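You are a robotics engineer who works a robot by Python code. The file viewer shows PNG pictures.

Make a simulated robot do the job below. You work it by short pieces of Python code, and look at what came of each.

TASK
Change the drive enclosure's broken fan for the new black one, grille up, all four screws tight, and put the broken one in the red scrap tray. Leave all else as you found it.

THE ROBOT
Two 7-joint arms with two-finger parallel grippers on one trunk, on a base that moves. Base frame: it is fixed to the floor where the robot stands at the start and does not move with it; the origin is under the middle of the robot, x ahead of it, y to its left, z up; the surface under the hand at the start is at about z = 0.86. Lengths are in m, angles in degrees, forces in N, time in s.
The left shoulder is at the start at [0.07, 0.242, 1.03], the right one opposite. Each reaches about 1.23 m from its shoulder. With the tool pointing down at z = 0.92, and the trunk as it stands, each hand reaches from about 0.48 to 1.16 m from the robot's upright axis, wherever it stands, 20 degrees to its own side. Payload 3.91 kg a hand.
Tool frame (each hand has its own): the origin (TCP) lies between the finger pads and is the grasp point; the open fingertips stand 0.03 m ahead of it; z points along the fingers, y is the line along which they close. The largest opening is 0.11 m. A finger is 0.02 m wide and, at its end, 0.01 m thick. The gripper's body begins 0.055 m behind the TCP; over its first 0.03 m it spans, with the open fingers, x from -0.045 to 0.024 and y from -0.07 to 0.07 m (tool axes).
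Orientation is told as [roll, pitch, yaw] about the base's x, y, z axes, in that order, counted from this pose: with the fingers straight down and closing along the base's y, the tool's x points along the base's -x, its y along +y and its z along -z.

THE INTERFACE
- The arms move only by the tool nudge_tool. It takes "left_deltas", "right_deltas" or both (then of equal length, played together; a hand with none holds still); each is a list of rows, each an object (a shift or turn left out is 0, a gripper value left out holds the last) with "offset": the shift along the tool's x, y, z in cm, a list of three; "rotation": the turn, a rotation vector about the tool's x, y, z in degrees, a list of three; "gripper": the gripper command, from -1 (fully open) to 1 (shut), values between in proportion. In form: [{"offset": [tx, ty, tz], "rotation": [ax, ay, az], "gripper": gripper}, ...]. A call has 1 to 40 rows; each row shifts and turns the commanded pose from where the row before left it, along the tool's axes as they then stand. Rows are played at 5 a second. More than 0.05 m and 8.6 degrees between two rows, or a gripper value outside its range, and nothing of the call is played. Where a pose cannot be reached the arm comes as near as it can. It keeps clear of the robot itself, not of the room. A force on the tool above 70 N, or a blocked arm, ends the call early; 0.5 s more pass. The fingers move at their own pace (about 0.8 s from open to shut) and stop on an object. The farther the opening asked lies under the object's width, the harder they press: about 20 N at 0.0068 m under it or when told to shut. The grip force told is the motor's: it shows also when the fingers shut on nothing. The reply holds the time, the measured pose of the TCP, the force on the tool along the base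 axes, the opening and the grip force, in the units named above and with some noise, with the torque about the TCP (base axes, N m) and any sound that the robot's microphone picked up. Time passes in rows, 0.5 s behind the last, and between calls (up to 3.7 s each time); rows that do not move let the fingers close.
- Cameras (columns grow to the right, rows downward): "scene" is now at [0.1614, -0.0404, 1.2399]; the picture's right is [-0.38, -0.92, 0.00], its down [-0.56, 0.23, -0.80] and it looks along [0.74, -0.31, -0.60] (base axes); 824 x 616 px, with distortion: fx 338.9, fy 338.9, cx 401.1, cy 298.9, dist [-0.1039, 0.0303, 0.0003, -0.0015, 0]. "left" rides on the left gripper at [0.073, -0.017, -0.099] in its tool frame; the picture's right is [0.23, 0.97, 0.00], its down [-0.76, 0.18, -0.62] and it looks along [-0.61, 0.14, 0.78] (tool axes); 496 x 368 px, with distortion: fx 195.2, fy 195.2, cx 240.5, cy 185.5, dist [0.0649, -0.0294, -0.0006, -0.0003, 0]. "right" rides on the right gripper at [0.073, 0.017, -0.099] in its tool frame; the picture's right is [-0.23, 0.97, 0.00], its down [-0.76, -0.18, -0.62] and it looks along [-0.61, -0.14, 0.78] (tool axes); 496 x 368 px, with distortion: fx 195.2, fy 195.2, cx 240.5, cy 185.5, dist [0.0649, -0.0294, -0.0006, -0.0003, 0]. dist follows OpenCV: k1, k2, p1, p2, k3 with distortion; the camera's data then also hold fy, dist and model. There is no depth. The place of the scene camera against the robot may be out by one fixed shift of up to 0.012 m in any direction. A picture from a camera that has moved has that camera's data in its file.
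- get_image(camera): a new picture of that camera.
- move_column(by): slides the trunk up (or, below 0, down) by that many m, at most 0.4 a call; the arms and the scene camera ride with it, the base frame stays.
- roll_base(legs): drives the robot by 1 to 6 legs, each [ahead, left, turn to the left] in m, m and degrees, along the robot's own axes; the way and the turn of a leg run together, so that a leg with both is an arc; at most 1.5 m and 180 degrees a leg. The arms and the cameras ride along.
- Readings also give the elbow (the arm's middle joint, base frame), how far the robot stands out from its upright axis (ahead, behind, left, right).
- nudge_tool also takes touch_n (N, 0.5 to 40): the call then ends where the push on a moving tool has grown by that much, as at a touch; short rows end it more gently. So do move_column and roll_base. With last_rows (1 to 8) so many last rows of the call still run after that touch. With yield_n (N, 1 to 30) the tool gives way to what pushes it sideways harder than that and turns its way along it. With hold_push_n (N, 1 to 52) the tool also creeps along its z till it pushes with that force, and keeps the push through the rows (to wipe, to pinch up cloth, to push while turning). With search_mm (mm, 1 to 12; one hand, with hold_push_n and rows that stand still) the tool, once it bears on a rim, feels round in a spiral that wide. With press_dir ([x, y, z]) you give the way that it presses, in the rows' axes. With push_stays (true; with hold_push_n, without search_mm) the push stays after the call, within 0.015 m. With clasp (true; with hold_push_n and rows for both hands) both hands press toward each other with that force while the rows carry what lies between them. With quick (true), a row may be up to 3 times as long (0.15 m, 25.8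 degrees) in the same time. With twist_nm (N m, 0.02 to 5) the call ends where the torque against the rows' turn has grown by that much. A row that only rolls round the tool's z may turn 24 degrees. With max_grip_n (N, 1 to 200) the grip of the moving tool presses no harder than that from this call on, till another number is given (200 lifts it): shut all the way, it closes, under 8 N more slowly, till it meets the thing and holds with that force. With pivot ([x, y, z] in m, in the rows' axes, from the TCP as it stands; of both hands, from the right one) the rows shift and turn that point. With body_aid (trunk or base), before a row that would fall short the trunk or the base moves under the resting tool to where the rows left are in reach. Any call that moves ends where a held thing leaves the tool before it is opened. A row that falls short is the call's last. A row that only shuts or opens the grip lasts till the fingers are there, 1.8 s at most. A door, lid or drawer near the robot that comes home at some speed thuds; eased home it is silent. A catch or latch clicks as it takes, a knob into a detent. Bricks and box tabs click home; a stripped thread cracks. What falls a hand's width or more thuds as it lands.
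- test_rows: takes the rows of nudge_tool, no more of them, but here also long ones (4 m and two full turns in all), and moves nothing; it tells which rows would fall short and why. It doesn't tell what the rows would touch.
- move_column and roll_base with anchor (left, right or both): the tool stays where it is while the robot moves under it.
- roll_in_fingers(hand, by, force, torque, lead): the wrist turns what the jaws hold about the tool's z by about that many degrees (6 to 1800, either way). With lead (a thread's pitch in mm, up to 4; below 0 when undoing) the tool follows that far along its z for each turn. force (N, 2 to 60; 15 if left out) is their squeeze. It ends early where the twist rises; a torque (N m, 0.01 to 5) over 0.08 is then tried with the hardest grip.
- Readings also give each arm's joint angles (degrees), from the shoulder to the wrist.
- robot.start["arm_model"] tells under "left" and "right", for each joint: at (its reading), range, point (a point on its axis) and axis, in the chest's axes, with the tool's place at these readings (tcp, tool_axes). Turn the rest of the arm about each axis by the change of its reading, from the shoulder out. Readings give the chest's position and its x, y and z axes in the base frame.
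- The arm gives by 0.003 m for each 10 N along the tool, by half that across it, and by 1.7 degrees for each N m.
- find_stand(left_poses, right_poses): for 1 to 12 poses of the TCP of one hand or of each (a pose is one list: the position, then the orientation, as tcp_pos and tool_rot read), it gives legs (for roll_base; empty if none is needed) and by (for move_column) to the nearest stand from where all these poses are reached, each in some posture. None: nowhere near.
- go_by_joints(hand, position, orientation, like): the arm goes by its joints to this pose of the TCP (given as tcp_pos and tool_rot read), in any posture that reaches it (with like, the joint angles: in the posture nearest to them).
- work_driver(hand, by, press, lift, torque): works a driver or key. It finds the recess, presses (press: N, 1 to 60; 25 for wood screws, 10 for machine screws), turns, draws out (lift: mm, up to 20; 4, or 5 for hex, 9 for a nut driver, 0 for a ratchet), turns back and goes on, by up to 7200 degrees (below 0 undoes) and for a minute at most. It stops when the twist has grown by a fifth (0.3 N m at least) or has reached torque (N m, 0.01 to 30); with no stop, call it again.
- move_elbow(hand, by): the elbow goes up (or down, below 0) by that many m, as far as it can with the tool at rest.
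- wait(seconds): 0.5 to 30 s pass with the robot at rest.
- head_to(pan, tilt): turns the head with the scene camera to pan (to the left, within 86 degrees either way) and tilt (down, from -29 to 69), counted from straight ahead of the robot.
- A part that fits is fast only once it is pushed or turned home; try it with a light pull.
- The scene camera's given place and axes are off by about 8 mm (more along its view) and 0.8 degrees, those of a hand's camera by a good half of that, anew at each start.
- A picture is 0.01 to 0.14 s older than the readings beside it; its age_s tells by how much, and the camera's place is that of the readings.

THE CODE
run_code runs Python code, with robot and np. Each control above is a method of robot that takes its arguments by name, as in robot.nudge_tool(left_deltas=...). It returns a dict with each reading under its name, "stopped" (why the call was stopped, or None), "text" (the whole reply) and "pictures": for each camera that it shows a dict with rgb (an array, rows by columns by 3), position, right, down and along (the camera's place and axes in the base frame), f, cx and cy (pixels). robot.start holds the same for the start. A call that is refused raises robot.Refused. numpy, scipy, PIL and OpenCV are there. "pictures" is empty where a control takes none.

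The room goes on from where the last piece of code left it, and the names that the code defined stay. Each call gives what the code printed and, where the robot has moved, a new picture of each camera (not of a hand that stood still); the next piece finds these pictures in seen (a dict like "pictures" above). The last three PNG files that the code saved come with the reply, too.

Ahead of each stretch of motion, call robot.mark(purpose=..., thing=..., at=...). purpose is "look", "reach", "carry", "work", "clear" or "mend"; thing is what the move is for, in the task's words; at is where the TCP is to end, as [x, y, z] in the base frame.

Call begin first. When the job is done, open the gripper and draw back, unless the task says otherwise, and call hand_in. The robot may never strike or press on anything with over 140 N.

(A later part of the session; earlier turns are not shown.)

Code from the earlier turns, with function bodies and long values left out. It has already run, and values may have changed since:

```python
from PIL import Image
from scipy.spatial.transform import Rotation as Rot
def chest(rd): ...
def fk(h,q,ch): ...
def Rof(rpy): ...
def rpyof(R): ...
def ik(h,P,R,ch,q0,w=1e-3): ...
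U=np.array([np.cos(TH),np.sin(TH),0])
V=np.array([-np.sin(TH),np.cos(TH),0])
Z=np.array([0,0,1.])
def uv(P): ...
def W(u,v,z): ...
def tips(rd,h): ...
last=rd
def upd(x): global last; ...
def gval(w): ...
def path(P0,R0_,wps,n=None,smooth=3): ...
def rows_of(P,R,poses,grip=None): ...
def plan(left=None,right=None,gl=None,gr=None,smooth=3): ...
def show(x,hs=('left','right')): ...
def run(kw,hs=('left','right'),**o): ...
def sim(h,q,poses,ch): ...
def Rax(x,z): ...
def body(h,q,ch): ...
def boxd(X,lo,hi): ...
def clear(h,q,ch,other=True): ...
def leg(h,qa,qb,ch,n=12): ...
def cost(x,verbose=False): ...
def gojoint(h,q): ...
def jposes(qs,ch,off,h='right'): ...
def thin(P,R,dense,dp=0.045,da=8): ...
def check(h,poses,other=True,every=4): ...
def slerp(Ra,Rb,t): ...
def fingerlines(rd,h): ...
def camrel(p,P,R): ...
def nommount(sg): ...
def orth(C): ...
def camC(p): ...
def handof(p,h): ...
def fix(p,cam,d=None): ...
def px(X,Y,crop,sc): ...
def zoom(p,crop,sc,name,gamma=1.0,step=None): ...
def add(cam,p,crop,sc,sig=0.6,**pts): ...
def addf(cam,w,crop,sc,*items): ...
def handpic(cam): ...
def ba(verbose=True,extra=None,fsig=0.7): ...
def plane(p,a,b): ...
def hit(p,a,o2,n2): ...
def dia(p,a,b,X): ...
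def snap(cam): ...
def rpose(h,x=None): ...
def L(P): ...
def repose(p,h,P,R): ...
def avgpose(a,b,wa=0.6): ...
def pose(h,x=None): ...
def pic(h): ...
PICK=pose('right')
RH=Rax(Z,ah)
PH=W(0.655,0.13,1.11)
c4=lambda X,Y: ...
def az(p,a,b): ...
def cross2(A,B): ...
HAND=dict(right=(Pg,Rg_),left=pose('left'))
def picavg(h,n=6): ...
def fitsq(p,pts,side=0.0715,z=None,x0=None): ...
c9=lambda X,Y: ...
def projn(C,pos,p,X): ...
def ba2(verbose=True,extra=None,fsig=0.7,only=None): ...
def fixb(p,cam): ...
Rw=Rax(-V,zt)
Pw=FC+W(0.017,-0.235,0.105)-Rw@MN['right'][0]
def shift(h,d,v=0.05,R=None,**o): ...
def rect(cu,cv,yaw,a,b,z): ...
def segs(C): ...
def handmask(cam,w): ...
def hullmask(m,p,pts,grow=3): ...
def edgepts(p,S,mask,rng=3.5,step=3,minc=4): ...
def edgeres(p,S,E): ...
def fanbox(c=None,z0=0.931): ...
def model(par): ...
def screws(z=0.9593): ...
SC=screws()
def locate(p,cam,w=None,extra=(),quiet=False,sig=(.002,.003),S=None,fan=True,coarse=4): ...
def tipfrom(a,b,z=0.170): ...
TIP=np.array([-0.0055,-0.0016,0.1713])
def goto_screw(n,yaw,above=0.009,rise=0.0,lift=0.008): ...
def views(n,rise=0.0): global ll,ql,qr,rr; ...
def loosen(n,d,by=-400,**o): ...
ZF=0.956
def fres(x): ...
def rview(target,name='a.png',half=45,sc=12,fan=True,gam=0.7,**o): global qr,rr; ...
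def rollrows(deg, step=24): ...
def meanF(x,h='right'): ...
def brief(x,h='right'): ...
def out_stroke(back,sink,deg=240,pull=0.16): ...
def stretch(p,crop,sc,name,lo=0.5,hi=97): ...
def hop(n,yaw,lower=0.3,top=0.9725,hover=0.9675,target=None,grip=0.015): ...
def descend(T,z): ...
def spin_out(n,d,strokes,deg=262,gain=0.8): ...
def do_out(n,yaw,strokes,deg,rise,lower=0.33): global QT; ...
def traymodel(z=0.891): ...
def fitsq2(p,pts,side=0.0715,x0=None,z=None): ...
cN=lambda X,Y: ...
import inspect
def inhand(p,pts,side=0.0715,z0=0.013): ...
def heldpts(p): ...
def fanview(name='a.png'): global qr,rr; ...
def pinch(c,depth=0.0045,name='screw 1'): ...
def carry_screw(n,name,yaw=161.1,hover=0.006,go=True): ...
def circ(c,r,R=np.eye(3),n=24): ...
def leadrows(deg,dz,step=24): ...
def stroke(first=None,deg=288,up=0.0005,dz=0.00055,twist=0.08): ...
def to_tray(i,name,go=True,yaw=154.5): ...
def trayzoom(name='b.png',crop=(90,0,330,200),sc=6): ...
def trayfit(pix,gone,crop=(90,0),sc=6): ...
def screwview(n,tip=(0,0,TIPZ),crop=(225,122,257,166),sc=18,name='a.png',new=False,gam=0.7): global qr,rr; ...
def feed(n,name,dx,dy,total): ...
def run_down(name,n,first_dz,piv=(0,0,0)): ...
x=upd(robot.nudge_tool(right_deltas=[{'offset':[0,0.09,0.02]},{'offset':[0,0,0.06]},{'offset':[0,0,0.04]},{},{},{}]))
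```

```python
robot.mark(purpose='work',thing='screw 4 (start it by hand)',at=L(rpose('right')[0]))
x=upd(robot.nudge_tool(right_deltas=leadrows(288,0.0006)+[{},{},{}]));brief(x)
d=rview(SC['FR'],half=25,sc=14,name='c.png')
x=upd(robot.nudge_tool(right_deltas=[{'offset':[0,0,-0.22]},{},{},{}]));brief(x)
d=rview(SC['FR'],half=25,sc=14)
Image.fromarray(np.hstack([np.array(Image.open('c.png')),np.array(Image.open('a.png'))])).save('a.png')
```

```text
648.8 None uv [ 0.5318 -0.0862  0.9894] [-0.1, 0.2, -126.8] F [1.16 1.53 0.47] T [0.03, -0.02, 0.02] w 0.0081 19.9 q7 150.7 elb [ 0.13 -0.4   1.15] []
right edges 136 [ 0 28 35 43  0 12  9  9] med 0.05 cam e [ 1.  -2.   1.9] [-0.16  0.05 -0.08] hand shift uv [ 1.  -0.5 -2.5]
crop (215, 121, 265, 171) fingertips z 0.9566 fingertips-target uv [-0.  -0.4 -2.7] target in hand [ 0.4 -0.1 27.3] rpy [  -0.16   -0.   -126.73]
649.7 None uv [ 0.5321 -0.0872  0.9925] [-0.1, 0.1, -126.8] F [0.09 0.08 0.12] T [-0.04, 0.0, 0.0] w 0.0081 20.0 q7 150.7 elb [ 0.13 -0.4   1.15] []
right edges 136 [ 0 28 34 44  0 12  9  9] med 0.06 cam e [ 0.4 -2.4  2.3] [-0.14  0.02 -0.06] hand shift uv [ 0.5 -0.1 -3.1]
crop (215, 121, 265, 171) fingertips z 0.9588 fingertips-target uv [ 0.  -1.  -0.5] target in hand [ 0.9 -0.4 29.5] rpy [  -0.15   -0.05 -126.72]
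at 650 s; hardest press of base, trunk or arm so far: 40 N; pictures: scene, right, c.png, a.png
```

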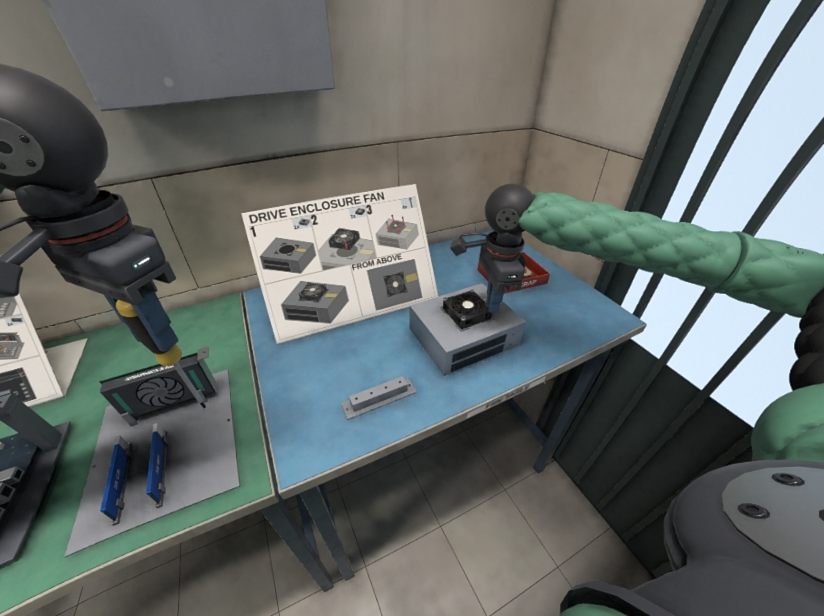

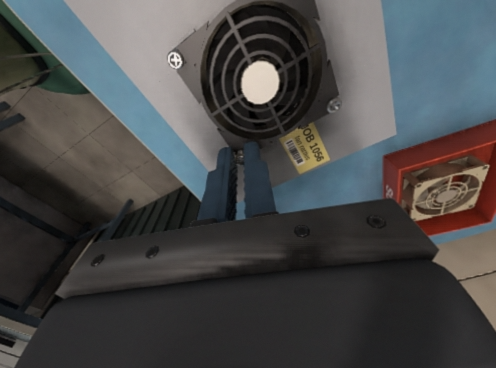

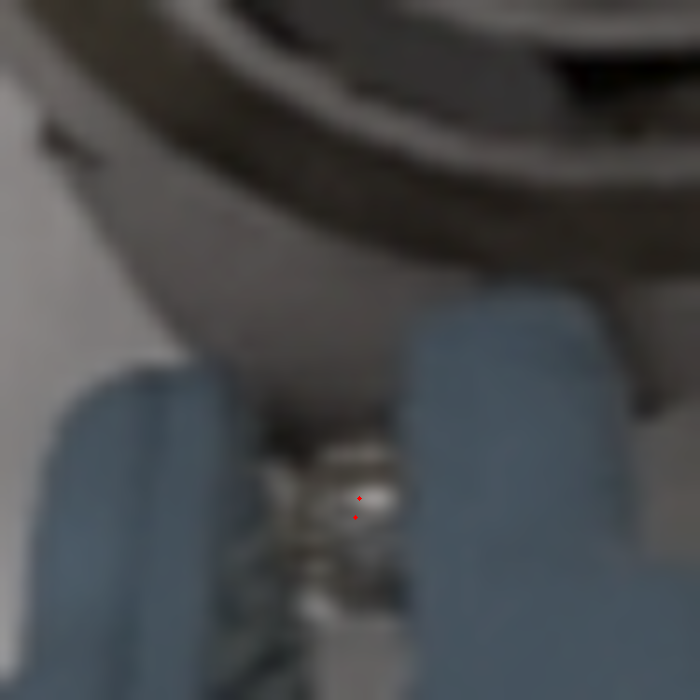

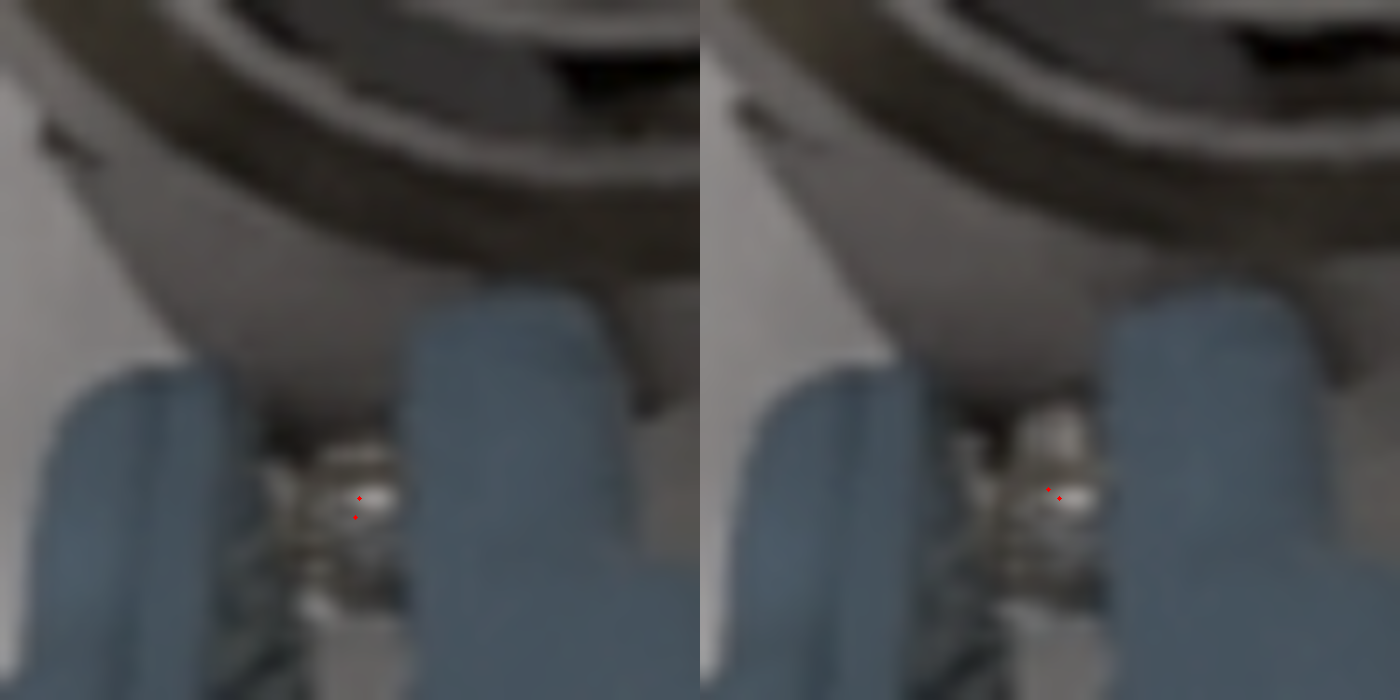

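```python
robot.mark(purpose='work',thing='screw 4 (start it by hand)',at=L(rpose('right')[0]-Z*.002))
x=upd(robot.nudge_tool(right_deltas=[{'offset':[0.05,-0.02,0.12]},{'offset':[0,0,0.05]}]));brief(x)
x=stroke(up=0.0003,dz=0.0011)
d=rview(SC['FR'],half=25,sc=14,name='c.png')
x=upd(robot.nudge_tool(right_deltas=[{'offset':[0,0,-0.22]},{},{},{}]));brief(x)
d=rview(SC['FR'],half=25,sc=14)
Image.fromarray(np.hstack([np.array(Image.open('c.png')),np.array(Image.open('a.png'))])).save('a.png')
```

```text
650.4 None uv [ 0.5326 -0.0851  0.9898] [-0.1, 0.1, -126.8] F [ 0.2  0.  -0.2] T [0.02, 0.02, -0.02] w 0.0081 20.6 q7 150.8 elb [ 0.13 -0.4   1.15] []
  closed F [-1.5, 0.6, -0.3] 658.4 None uv [ 0.5323 -0.0865  0.9896] [0.3, 0.5, -127.0] F [ 3.3 -0.2  2.4] T [-0.05, -0.08, 0.01] w 0.0082 20.4 q7 151.0 elb [ 0.13 -0.39  1.16] []
right edges 133 [ 0 28 33 43  0 12  9  8] med 0.05 cam e [-0.2 -2.6  2.1] [-0.24  0.16 -0.27] hand shift uv [ 0.3  0.1 -2.9]
crop (215, 121, 265, 171) fingertips z 0.9567 fingertips-target uv [ 0.1  0.1 -2.6] target in hand [-0.1 -0.1 27.4] rpy [   0.2     0.19 -126.7 ]
659.2 None uv [ 0.5323 -0.0866  0.9896] [0.2, 0.5, -127.0] F [ 3.1  -0.77 -2.19] T [-0.02, -0.08, -0.03] w 0.0082 20.0 q7 151.1 elb [ 0.13 -0.39  1.16] []
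right edges 135 [ 0 28 34 43  0 12  9  9] med 0.06 cam e [ 0.1 -2.5  2.1] [-0.23  0.02 -0.03] hand shift uv [ 0.3  0.1 -2.9]
crop (215, 121, 265, 171) fingertips z 0.9567 fingertips-target uv [ 0.1  0.  -2.6] target in hand [-0.1 -0.1 27.4] rpy [   0.16    0.2  -126.97]
at 659 s; hardest press of base, trunk or arm so far: 40 N; pictures: scene, c.png, a.png
```

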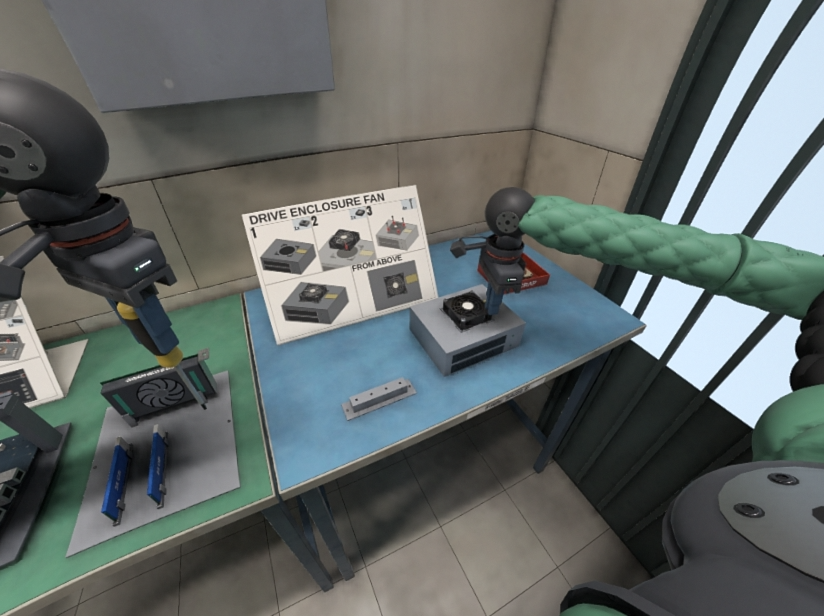

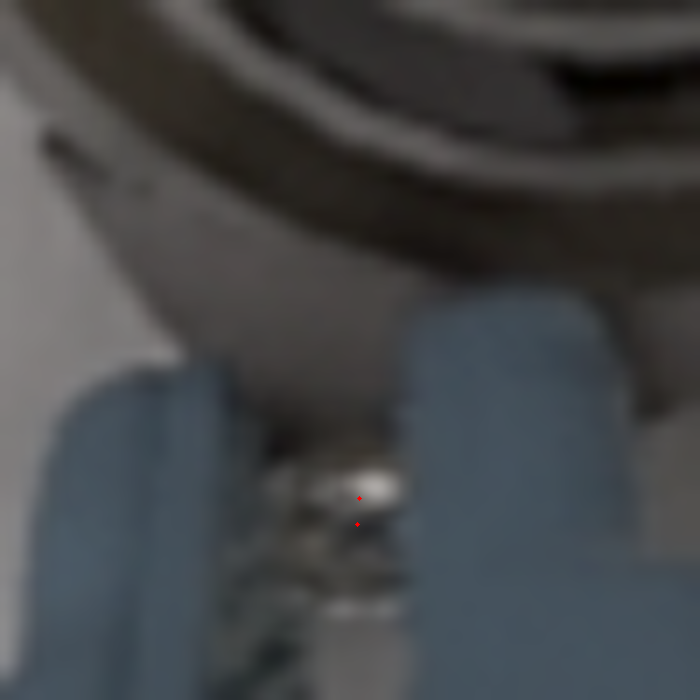

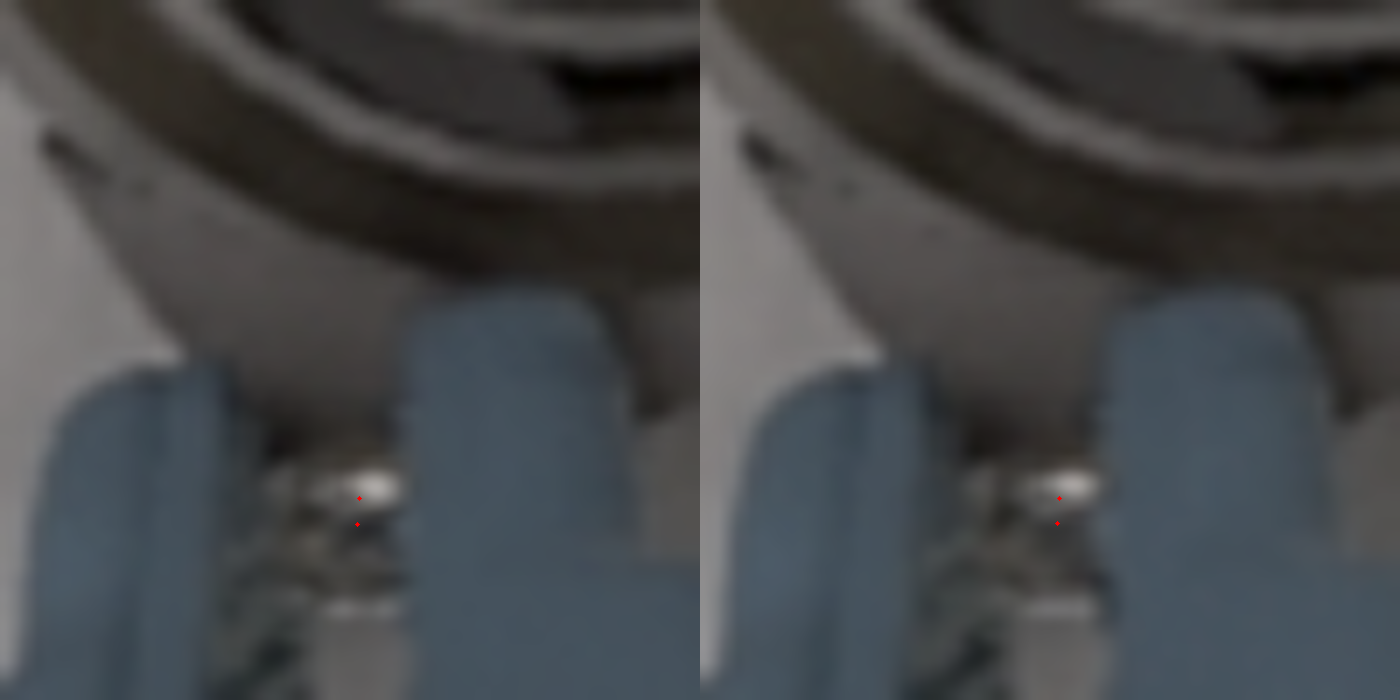

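```python
robot.mark(purpose='work',thing='screw 4 (run it down by hand)',at=L(rpose('right')[0]))
x=stroke(first=[0.0004,0,-0.0007],up=0)
for u_,t_ in((.0005,.08),(.0005,.08),(.0004,.07)):
    if x: x=stroke(up=u_,twist=t_)
d=rview(SC['FR'],half=25,sc=14)
print(uv(Pw),rpyof(Rw),Rw.round(3))
```

```text
closed F [1.5, 0.8, -0.6] 666.7 None uv [ 0.5325 -0.0867  0.9896] [-0.3, 0.1, -127.2] F [-3.4  0.6  0.6] T [0.0, 0.08, 0.02] w 0.0081 20.3 q7 151.0 elb [ 0.13 -0.39  1.15] []
  closed F [-1.7, 0.7, -0.5] 674.3 None uv [ 0.5324 -0.0868  0.9896] [0.1, 0.2, -126.8] F [0.  2.2 0. ] T [0.06, -0.01, 0.06] w 0.0081 20.1 q7 150.6 elb [ 0.13 -0.39  1.15] []
  closed F [-1.8, 1.0, -0.4] 681.4 None uv [ 0.5325 -0.0868  0.9896] [-0.1, -0.1, -127.1] F [-2.  -1.8  0.3] T [-0.04, 0.03, 0.0] w 0.008 20.0 q7 151.0 elb [ 0.13 -0.39  1.15] []
  closed F [-0.3, -1.2, 0.7] 688.6 None uv [ 0.5329 -0.0864  0.9909] [-0.3, -0.1, -127.1] F [-1.   1.2 -0.1] T [0.04, 0.08, 0.05] w 0.008 19.2 q7 151.1 elb [ 0.13 -0.39  1.14] []
right edges 135 [ 0 28 34 43  0 12  9  9] med 0.06 cam e [-0.1 -2.5  3.2] [-0.17  0.07 -0.04] hand shift uv [-0.1 -0.4 -3.8]
crop (215, 121, 265, 171) fingertips z 0.957 fingertips-target uv [-0.1 -0.6 -2.3] target in hand [ 0.6 -0.1 27.7] rpy [  -0.3    -0.32 -127.03]
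[ 0.6025 -0.1656  1.0398] [  0.  -42.   71.7] [[-0.233 -0.949  0.21 ]
 [-0.706  0.314  0.635]
 [-0.669  0.    -0.743]]
at 689 s; hardest press of base, trunk or arm so far: 40 N; pictures: scene, a.png
```

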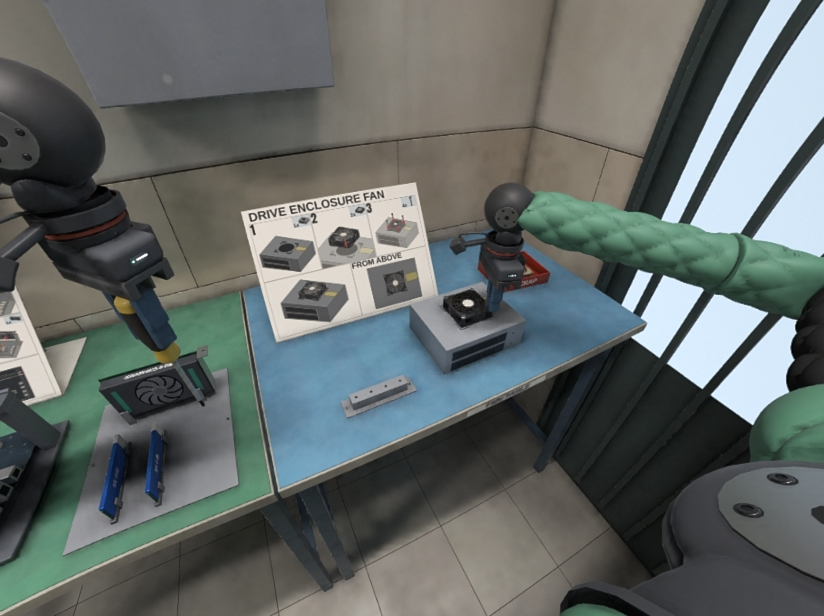

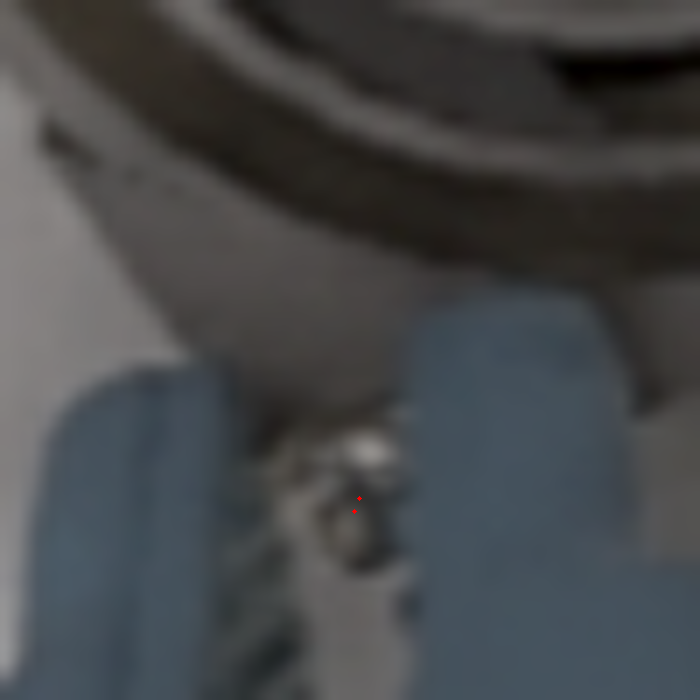

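```python
print({k:(v if not isinstance(v,dict) else list(v.keys())[:8]) for k,v in HAND.items()})
print(uv(PH),RH.round(3),rpyof(RH));print(PICK if not isinstance(PICK,dict) else list(PICK.keys()))
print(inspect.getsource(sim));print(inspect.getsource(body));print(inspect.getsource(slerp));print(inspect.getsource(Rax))
print(last['right_joint angles'],last['left_joint angles'])
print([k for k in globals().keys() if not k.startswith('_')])
```

```text
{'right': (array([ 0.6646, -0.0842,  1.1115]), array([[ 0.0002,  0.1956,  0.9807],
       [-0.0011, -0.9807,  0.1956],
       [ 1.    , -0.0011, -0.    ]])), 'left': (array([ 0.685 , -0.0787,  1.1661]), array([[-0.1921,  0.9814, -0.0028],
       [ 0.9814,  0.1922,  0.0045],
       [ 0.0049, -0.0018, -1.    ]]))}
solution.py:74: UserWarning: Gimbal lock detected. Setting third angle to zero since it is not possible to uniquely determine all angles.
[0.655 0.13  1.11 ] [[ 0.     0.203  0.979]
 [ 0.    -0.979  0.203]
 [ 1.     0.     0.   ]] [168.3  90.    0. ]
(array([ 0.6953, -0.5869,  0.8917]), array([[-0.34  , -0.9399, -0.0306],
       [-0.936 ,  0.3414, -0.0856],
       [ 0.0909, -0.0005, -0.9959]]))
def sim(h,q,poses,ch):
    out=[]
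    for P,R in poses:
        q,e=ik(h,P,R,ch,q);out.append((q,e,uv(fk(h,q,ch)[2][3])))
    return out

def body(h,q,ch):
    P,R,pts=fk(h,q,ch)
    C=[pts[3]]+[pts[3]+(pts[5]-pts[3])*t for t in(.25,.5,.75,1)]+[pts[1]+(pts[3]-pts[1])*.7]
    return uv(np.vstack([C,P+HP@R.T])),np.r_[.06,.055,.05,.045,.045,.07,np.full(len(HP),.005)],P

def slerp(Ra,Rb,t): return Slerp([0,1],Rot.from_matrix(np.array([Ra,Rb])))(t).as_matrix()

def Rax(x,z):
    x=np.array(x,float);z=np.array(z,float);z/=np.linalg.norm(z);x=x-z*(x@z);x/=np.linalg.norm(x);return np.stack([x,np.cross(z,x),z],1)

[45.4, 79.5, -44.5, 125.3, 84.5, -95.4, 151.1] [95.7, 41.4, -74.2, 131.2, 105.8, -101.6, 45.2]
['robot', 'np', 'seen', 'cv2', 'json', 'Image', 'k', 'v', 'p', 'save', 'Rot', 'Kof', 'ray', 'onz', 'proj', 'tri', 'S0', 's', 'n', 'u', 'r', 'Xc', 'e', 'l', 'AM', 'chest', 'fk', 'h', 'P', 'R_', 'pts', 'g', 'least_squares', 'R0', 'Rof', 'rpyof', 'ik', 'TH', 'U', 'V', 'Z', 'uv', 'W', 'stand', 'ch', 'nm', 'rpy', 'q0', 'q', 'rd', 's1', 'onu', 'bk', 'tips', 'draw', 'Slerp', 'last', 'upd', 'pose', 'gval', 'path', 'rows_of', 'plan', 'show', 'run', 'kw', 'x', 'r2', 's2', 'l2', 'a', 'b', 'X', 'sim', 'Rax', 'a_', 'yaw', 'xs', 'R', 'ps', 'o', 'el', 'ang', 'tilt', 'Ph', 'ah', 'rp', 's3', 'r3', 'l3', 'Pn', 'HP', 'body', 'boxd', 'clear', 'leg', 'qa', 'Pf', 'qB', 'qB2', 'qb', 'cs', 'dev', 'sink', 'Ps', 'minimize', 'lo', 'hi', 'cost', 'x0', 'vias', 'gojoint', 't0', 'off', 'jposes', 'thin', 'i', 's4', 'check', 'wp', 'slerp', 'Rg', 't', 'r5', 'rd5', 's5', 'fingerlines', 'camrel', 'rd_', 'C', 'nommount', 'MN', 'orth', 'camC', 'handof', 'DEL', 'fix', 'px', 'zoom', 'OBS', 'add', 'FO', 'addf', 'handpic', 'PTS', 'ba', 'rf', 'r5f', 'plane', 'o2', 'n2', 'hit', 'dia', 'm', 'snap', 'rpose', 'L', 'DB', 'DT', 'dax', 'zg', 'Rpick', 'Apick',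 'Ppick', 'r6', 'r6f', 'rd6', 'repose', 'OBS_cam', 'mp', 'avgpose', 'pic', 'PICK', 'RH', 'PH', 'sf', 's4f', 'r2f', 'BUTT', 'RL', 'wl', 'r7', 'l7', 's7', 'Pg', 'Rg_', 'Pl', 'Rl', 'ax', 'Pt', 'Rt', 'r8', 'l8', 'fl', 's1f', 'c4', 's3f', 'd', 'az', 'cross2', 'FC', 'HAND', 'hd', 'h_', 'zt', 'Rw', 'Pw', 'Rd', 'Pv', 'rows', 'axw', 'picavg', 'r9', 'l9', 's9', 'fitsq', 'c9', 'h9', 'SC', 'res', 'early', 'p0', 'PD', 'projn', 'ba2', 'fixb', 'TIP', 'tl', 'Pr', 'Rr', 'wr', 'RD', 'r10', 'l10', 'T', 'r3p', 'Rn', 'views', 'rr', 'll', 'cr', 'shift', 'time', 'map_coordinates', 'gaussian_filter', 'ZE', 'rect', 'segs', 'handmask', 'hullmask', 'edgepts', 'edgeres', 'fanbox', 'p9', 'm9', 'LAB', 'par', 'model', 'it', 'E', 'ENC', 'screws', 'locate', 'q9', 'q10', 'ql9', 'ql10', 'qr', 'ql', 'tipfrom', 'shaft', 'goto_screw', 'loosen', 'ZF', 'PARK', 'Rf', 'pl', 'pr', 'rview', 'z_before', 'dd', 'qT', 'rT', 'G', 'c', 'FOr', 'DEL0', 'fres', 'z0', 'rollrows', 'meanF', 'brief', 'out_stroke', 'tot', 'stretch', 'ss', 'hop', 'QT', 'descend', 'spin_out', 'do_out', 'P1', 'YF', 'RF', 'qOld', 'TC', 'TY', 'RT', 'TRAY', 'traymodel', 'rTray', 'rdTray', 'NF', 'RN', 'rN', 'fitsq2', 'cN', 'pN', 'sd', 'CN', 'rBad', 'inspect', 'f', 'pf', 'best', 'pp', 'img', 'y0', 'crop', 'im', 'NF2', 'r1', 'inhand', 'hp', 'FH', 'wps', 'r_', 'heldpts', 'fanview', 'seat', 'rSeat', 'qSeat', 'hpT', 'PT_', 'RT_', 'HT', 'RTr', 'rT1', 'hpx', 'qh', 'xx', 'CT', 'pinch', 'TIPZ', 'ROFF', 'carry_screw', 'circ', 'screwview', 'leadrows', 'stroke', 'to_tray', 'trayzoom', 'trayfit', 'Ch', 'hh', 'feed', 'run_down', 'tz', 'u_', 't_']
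at 689 s; hardest press of base, trunk or arm so far: 40 N; pictures: none, as the robot has not moved
```

```python
import warnings;warnings.filterwarnings('ignore')
ch=chest(last);qn=np.array(last['right_joint angles']);Pn_,Rn_=pose('right');off=Pn_-fk('right',qn,ch)[0];print(off)
def simp(h,q,P0,R0_,wps,show_=3,off=np.zeros(3)):
    ps=path(P0,R0_,wps);o=sim(h,q,[(p-off,r_) for p,r_ in ps],ch)
    cs=np.array([clear(h,q_,ch,False)[0] for q_,e,el in o])
    print(' n',len(ps),'clear',cs.min(0).round(3),'maxerr',round(max(e for q_,e,el in o),3),'max dq',np.abs(np.diff([q_ for q_,e,el in o],axis=0)).max(0).round(0))
    if show_:
        for q_,e,el in o[::show_]+o[-1:]: print('   ',q_.round(0),el.round(2),round(e,3))
    return o[-1][0],ps
qP,e=ik('right',PICK[0],PICK[1],ch,np.array([55,70,-55,70,82,-90,-83.]));print(qP.round(0),e,uv(fk('right',qP,ch)[2][3]))
def Rhor(head,tilt=0):
    hd_=np.cos(np.radians(head))*U+np.sin(np.radians(head))*V
    return Rax(Z,hd_*np.cos(np.radians(tilt))-Z*np.sin(np.radians(tilt)))
for Pq,hd_ in((W(0.655,0.13,1.11),30),(W(0.62,-0.02,1.13),30),(W(0.62,-0.05,1.13),60)):
    print(uv(Pq),hd_)
    simp('right',qP,*PICK,[(PICK[0]+[0,0,.08],None,.15),(W(0.725,-0.2,1.12),slerp(PICK[1],Rhor(hd_),.6),.2),(Pq,Rhor(hd_),.2)])
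print('from now')
simp('right',qn,Pn_,Rn_,[(Pn_+[0,0,.03],None,.1),(W(0.50,-0.22,1.08),Rhor(60),.2)],off=off)
```

```text
[ 0.009  -0.0018 -0.0077]
[ 66.  54. -61.  58.  68. -90. -88.] 4.875276254472698e-07 [ 0.3456 -0.2871  1.0888]
[0.655 0.13  1.11 ] 30
 n 24 clear [ 0.076  0.059  0.254  0.005  0.088 -0.005] maxerr 0.0 max dq [2. 3. 0. 7. 8. 6. 3.]
    [ 67.  54. -61.  58.  68. -91. -88.] [ 0.35 -0.29  1.09] 0.0
    [ 69.  57. -60.  64.  68. -94. -88.] [ 0.33 -0.31  1.12] 0.0
    [ 67.  66. -59.  84.  63. -83. -91.] [ 0.26 -0.35  1.13] 0.0
    [ 64.  74. -59.  99.  57. -69. -95.] [ 0.19 -0.38  1.15] 0.0
    [  61.   81.  -59.  110.   50.  -53. -100.] [ 0.13 -0.4   1.17] 0.0
    [ 58.  84. -59. 120.  36. -39. -99.] [ 0.11 -0.4   1.18] 0.0
    [ 54.  81. -59. 128.  14. -34. -93.] [ 0.13 -0.4   1.16] 0.0
    [ 50.  74. -58. 132.  -4. -30. -94.] [ 0.18 -0.38  1.11] 0.0
    [ 50.  71. -59. 133.  -8. -28. -97.] [ 0.19 -0.37  1.09] 0.0
[ 0.62 -0.02  1.13] 30
 n 23 clear [ 0.071  0.059  0.281  0.006  0.1   -0.005] maxerr 0.0 max dq [ 1.  3.  1.  7. 18.  6. 12.]
    [ 67.  54. -61.  58.  68. -91. -88.] [ 0.35 -0.29  1.09] 0.0
    [ 69.  57. -60.  64.  68. -94. -88.] [ 0.33 -0.3   1.12] 0.0
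    [ 67.  66. -59.  84.  64. -84. -91.] [ 0.26 -0.35  1.13] 0.0
    [ 64.  74. -59.  99.  58. -70. -95.] [ 0.2  -0.38  1.15] 0.0
    [  61.   81.  -59.  110.   51.  -54. -100.] [ 0.14 -0.4   1.17] 0.0
    [  58.   87.  -60.  119.   38.  -36. -100.] [ 0.09 -0.41  1.19] 0.0
    [ 55.  90. -62. 126.   9. -21. -88.] [ 0.06 -0.41  1.21] 0.0
    [ 54.  90. -65. 130. -37. -14. -58.] [ 0.06 -0.41  1.21] 0.0
    [ 54.  90. -65. 131. -44. -13. -53.] [ 0.06 -0.41  1.21] 0.0
[ 0.62 -0.05  1.13] 60
 n 26 clear [ 0.071  0.059  0.292  0.013  0.099 -0.005] maxerr 0.249 max dq [52. 13. 61.  6. 86. 28. 82.]
    [ 67.  54. -61.  58.  68. -91. -88.] [ 0.35 -0.29  1.09] 0.0
    [ 69.  57. -60.  64.  68. -94. -89.] [ 0.33 -0.3   1.12] 0.0
    [ 66.  65. -58.  81.  68. -82. -94.] [ 0.26 -0.35  1.13] 0.0
    [  62.   73.  -56.   94.   68.  -66. -102.] [ 0.2  -0.38  1.14] 0.0
    [  58.   81.  -55.  103.   70.  -47. -113.] [ 0.14 -0.4   1.17] 0.0
    [  56.   86.  -56.  109.   80.  -28. -134.] [ 0.09 -0.41  1.19] 0.0
    [   2.   76.    4.  113.   97.  -28. -172.] [ 0.07 -0.39  1.08] 0.0
    [ -32.   87.   27.  121.   90.   -4. -172.] [ 0.04 -0.41  1.18] 0.249
    [ -38.   92.   28.  116.   11.   32. -106.] [ 0.07 -0.41  1.22] 0.0
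    [ -39.   92.   28.  116.   12.   34. -108.] [ 0.07 -0.41  1.22] 0.0
from now
 n 16 clear [ 0.07   0.377  0.337  0.152 -0.     0.08 ] maxerr 0.0 max dq [28.  5. 24.  1. 10.  9.  9.]
    [ 46.  79. -44. 125.  85. -97. 151.] [ 0.13 -0.39  1.14] 0.0
    [ 45.  86. -42. 125.  94. -85. 147.] [ 0.09 -0.41  1.19] 0.0
    [ 45.  98. -49. 122. 115. -60. 130.] [ 0.   -0.41  1.26] 0.0
    [ 52. 104. -63. 118. 145. -48. 104.] [-0.04 -0.4   1.28] 0.0
    [  91.  105. -100.  114.  164.  -52.   89.] [-0.09 -0.4   1.2 ] 0.0
    [ 129.  113. -130.  111.  164.  -57.   93.] [-0.1  -0.38  1.08] 0.0
    [ 129.  113. -130.  111.  164.  -57.   93.] [-0.1  -0.38  1.08] 0.0
at 689 s; hardest press of base, trunk or arm so far: 40 N; pictures: none, as the robot has not moved
```

```python
P,R=pose('right');e0=rpyof(R)
N=13
pp=path(P,R,[(P+[0,0,0.035],None,0.08),(Pw+[0,0,0.01],None,0.06),(Pw,None,0.05)],n=N)
m=N-2;w=np.ones(m);w[0]=w[-1]=.5;c=np.r_[0,np.cumsum(w)/w.sum(),1]
dy=(71.7-e0[2])%360;print(dy)
pr=[]
for (p,_),a in zip(pp,c):
    b=np.clip((a-.25)/.75,0,1);b=b*b*(3-2*b)
    Ry=Rof([e0[0]*(1-a),e0[1]*(1-a),e0[2]+dy*a])
    tiltv=Rot.from_matrix(Rw@Rof([0,0,71.7]).T).as_rotvec()
    pr.append((p,Rot.from_rotvec(tiltv*b).as_matrix()@Ry))
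print(np.degrees(Rot.from_matrix(pr[-1][1]@Rw.T).magnitude()))
Pl,Rl=pose('left');Rt=Rof([0,0,-100]);T0=Pl+Rl@TIP;T1=SC['FL']+Z*0.012
wl=[(W(0.52,0.20,1.015),slerp(Rl,Rt,.6),0.16),(T1+W(0,0.03,0.028),Rt,0.16),(T1+Z*.012,Rt,0.08),(T1,Rt,0.05)]
pl=[(p-r_@TIP,r_) for p,r_ in path(T0,Rl,wl)]
print(len(pl),len(pr));pr+= [pr[-1]]*(len(pl)-len(pr))
check('right',pr,other=False,every=3);check('left',pl,other=False)
for a,b in zip(pl,pr): print(uv(a[0]).round(3),uv(b[0]).round(3))
rr_=rows_of(P,R,pr);print([round(float(np.linalg.norm(r['rotation'])),1) for r in rr_])
kw=dict(left_deltas=rows_of(Pl,Rl,pl),right_deltas=rr_)
print(robot.test_rows(**kw)['text'])
```

```text
198.80557800062547
7.043582097053002e-15
20 13
clear [ 0.077  0.308  0.324  0.095 -0.001  0.079] maxerr 0.0
    [ 46.  79. -44. 125.  85. -97. 151.] [ 0.13 -0.39  1.14]
    [  49.   79.  -43.  124.   87. -100.  100.] [ 0.14 -0.39  1.15]
    [ 46.  82. -40. 116. 100. -90.  32.] [ 0.12 -0.4   1.16]
    [ 40.  83. -36. 105. 121. -82. -42.] [ 0.1  -0.4   1.16]
    [ 37.  82. -34. 102. 125. -82. -74.] [ 0.11 -0.4   1.15]
    [ 37.  82. -34. 102. 125. -82. -74.] [ 0.11 -0.4   1.15]
    [ 37.  82. -34. 102. 125. -82. -74.] [ 0.11 -0.4   1.15]
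    [ 37.  82. -34. 102. 125. -82. -74.] [ 0.11 -0.4   1.15]
clear [0.47  0.363 0.209 0.166 0.146 0.226] maxerr 0.0
    [  96.   40.  -74.  130.  106. -101.   45.] [0.46 0.94 1.27]
    [  96.   27.  -76.  123.  104. -101.   41.] [0.52 0.83 1.28]
    [  97.   13.  -77.  111.  101. -100.   33.] [0.55 0.71 1.29]
    [  97.    1.  -79.   99.   99. -100.   23.] [0.56 0.59 1.29]
    [ 97.  -9. -81.  87.  96. -98.  15.] [0.55 0.5  1.28]
    [ 96. -10. -82.  86.  95. -97.  15.] [0.55 0.49 1.27]
[0.482 0.449 1.181] [ 0.533 -0.086  0.997]
[0.485 0.429 1.181] [ 0.533 -0.087  1.008]
[0.49  0.399 1.182] [ 0.536 -0.09   1.021]
[0.494 0.369 1.182] [ 0.542 -0.096  1.029]
[0.499 0.339 1.183] [ 0.55  -0.106  1.032]
[0.504 0.309 1.184] [ 0.559 -0.116  1.035]
[0.508 0.278 1.185] [ 0.567 -0.126  1.038]
[0.513 0.248 1.185] [ 0.576 -0.135  1.041]
[0.517 0.218 1.185] [ 0.585 -0.145  1.044]
[0.52  0.188 1.184] [ 0.593 -0.155  1.047]
[0.523 0.157 1.182] [ 0.599 -0.162  1.045]
[0.526 0.127 1.18 ] [ 0.602 -0.165  1.043]
[0.528 0.097 1.177] [ 0.602 -0.166  1.04 ]
[0.531 0.066 1.174] [ 0.602 -0.166  1.04 ]
[0.533 0.039 1.171] [ 0.602 -0.166  1.04 ]
[0.534 0.017 1.166] [ 0.602 -0.166  1.04 ]
[0.534 0.002 1.16 ] [ 0.602 -0.166  1.04 ]
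[ 0.534 -0.006  1.152] [ 0.602 -0.166  1.04 ]
[ 0.534 -0.01   1.146] [ 0.602 -0.166  1.04 ]
[ 0.534 -0.01   1.143] [ 0.602 -0.166  1.04 ]
[0.0, 9.9, 19.9, 19.9, 20.0, 20.6, 21.2, 21.5, 21.4, 20.9, 20.2, 10.0, 0.0, 0.0, 0.0, 0.0, 0.0, 0.0, 0.0, 0.0]
every row is in reach
at 689 s; hardest press of base, trunk or arm so far: 40 N; pictures: scene
```

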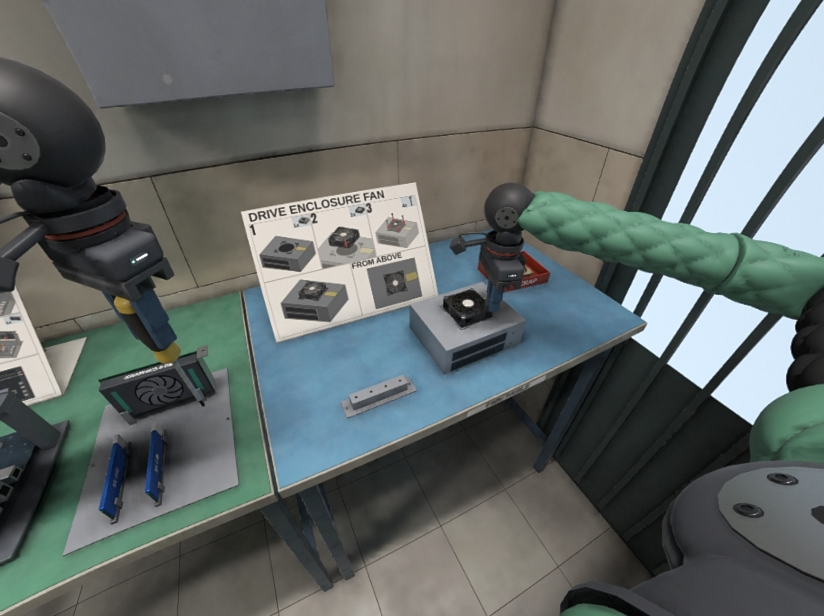

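```python
robot.mark(purpose='clear',thing='screw 4',at=L(P))
x=upd(robot.nudge_tool(right_deltas=[{'gripper':gval(0.02)}]))
kw['right_deltas'][3]['gripper']=gval(0.05)
robot.mark(purpose='carry',thing='screwdriver to the screw FL',at=L(pl[-1][0]))
x=upd(robot.nudge_tool(**kw,quick=True));brief(x);brief(x,'left')
d=views('FL')
```

```text
694.0 None uv [ 0.6015 -0.1652  1.0401] [-0.3, -42.1, 72.1] F [0.7 0.6 0.8] T [-0.01, 0.01, 0.01] w 0.05 0.1 q7 -75.1 elb [ 0.1  -0.4   1.16] []
694.0 None uv [ 0.5335 -0.0099  1.1413] [0.2, 0.2, -100.2] F [ 1.   0.4 -1.5] T [0.04, 0.02, -0.01] w 0.0289 18.9 q7 15.7 elb [0.55 0.5  1.29] []
left edges 106 [38 25  0 43  0  0  0  0] med 0.12 cam e [ 0.6 -0.3 -0.8] [ 0.    0.2  -0.05] hand shift uv [0.7 1.  0.4]
right edges 172 [ 6 32 60 44  0 11 10  9] med 0.06 cam e [-1.7 -4.3 -0.4] [-0.22  0.06  0.03] hand shift uv [ 0.8 -1.2 -3.8]
crop r (267, 116, 327, 181) tip-screw [ 0.9  1.9 10.9]
at 694 s; hardest press of base, trunk or arm so far: 40 N; pictures: scene, right, left, a.png, b.png
```

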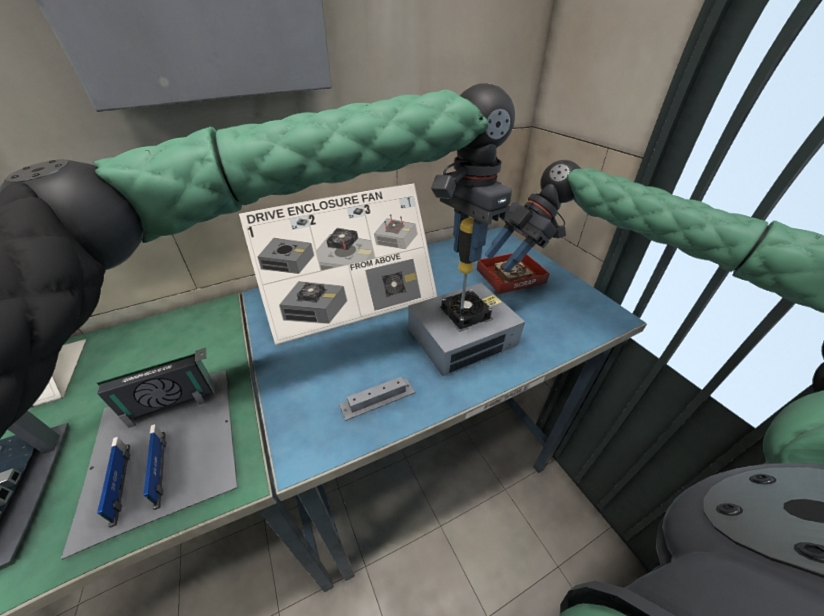

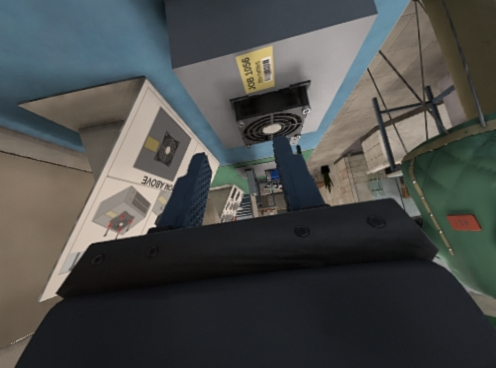

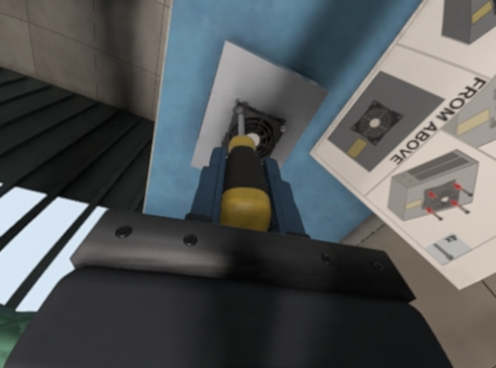

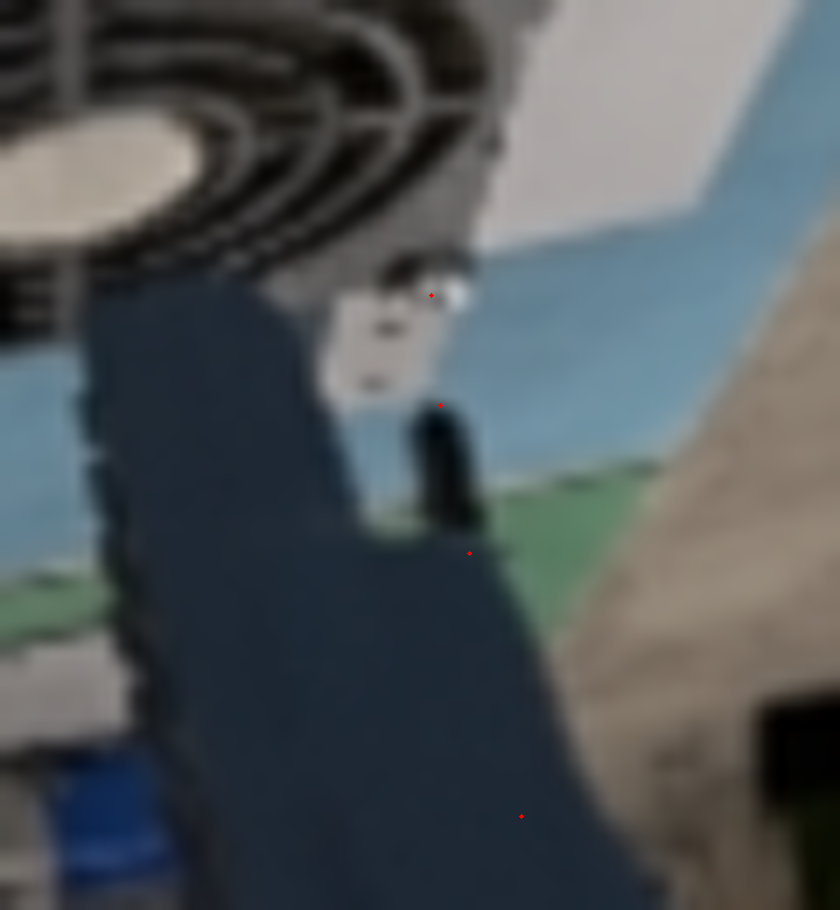

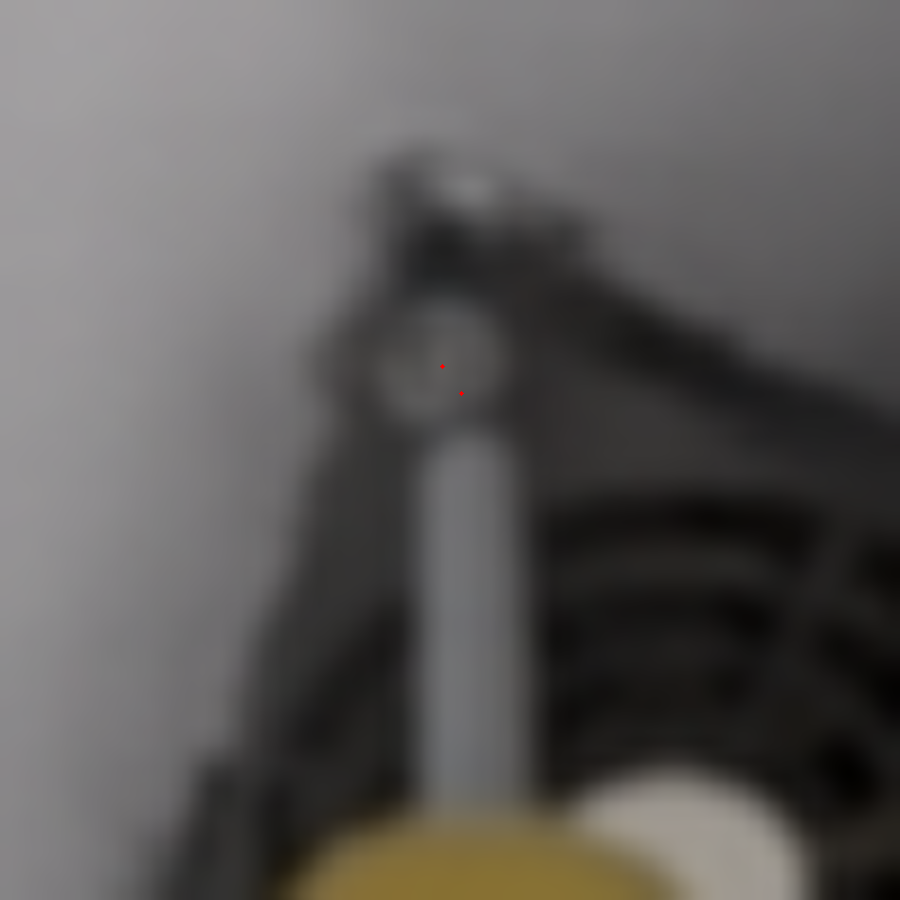

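```python
x=loosen('FL',d,by=900)
print([l for l in x['text'].split('\n') if not l.startswith(('right','trunk','robot x','stands','chest','head pan'))])
d=views('FL')
```

```text
t 694.8 stopped None
left uv [ 0.5319 -0.0109  1.1349] rot [0.2, 0.2, -100.1] F [0.1, 0.5, -0.5] T [-0.02, 0.03, 0.01] w 0.0289 18.8 q [96.8, -9.5, -83.7, 87.3, 95.8, -95.4, 15.8] elb [0.549 0.494 1.281]
  > left joints allow a turn about the tool's z of: [180.0, -160.0]
  > hardest press of base, trunk or arm so far: 40 N
  > stops so far: 3
t 729.8 stopped the twist has grown
left uv [ 0.5333 -0.0161  1.1273] rot [-0.3, 2.1, -51.3] F [0.0, -0.5, -1.3] T [-0.03, 0.05, -0.02] w 0.0289 19.3 q [97.0, -10.0, -84.9, 85.7, 98.1, -94.7, 63.4] elb [0.549 0.489 1.283]
  > hardest press of base, trunk or arm so far: 40 N
  > stops so far: 3
  > turned: 139.0
  > stopped: the twist has grown
['t: 729.8', 'left_tcp_pos: [0.5013, -0.1827, 1.1273]', 'left_tool_rot: [-0.3, 2.1, -51.3]', 'left_ft_force: [0.0, -0.5, -1.3]', 'left_torque: [-0.03, 0.05, -0.02]', 'left_grip_width: 0.0289', 'left_grip_force: 19.3', 'left_joint angles: [97.0, -10.0, -84.9, 85.7, 98.1, -94.7, 63.4]', 'left_elbow: [0.6744, 0.2917, 1.2829]', 'hardest press of base, trunk or arm so far: 40 N', 'stops so far: 3', 'turned: 139.0', 'stopped: the twist has grown']
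left edges 130 [36  2 28 48  0  3  5  8] med 0.09 cam e [1.4 0.2 0.9] [-0.03  0.16  0.01] hand shift uv [ 1.3  1.4 -0.6]
right edges 172 [ 6 32 60 44  0 11 10  9] med 0.05 cam e [-1.9 -3.6  0.6] [-0.24  0.03  0.02] hand shift uv [ 1.4 -0.1 -3.4]
crop r (267, 116, 327, 181) tip-screw [-0.4 -0.5 -3.5]
at 730 s; hardest press of base, trunk or arm so far: 40 N; pictures: scene, left, a.png, b.png
```

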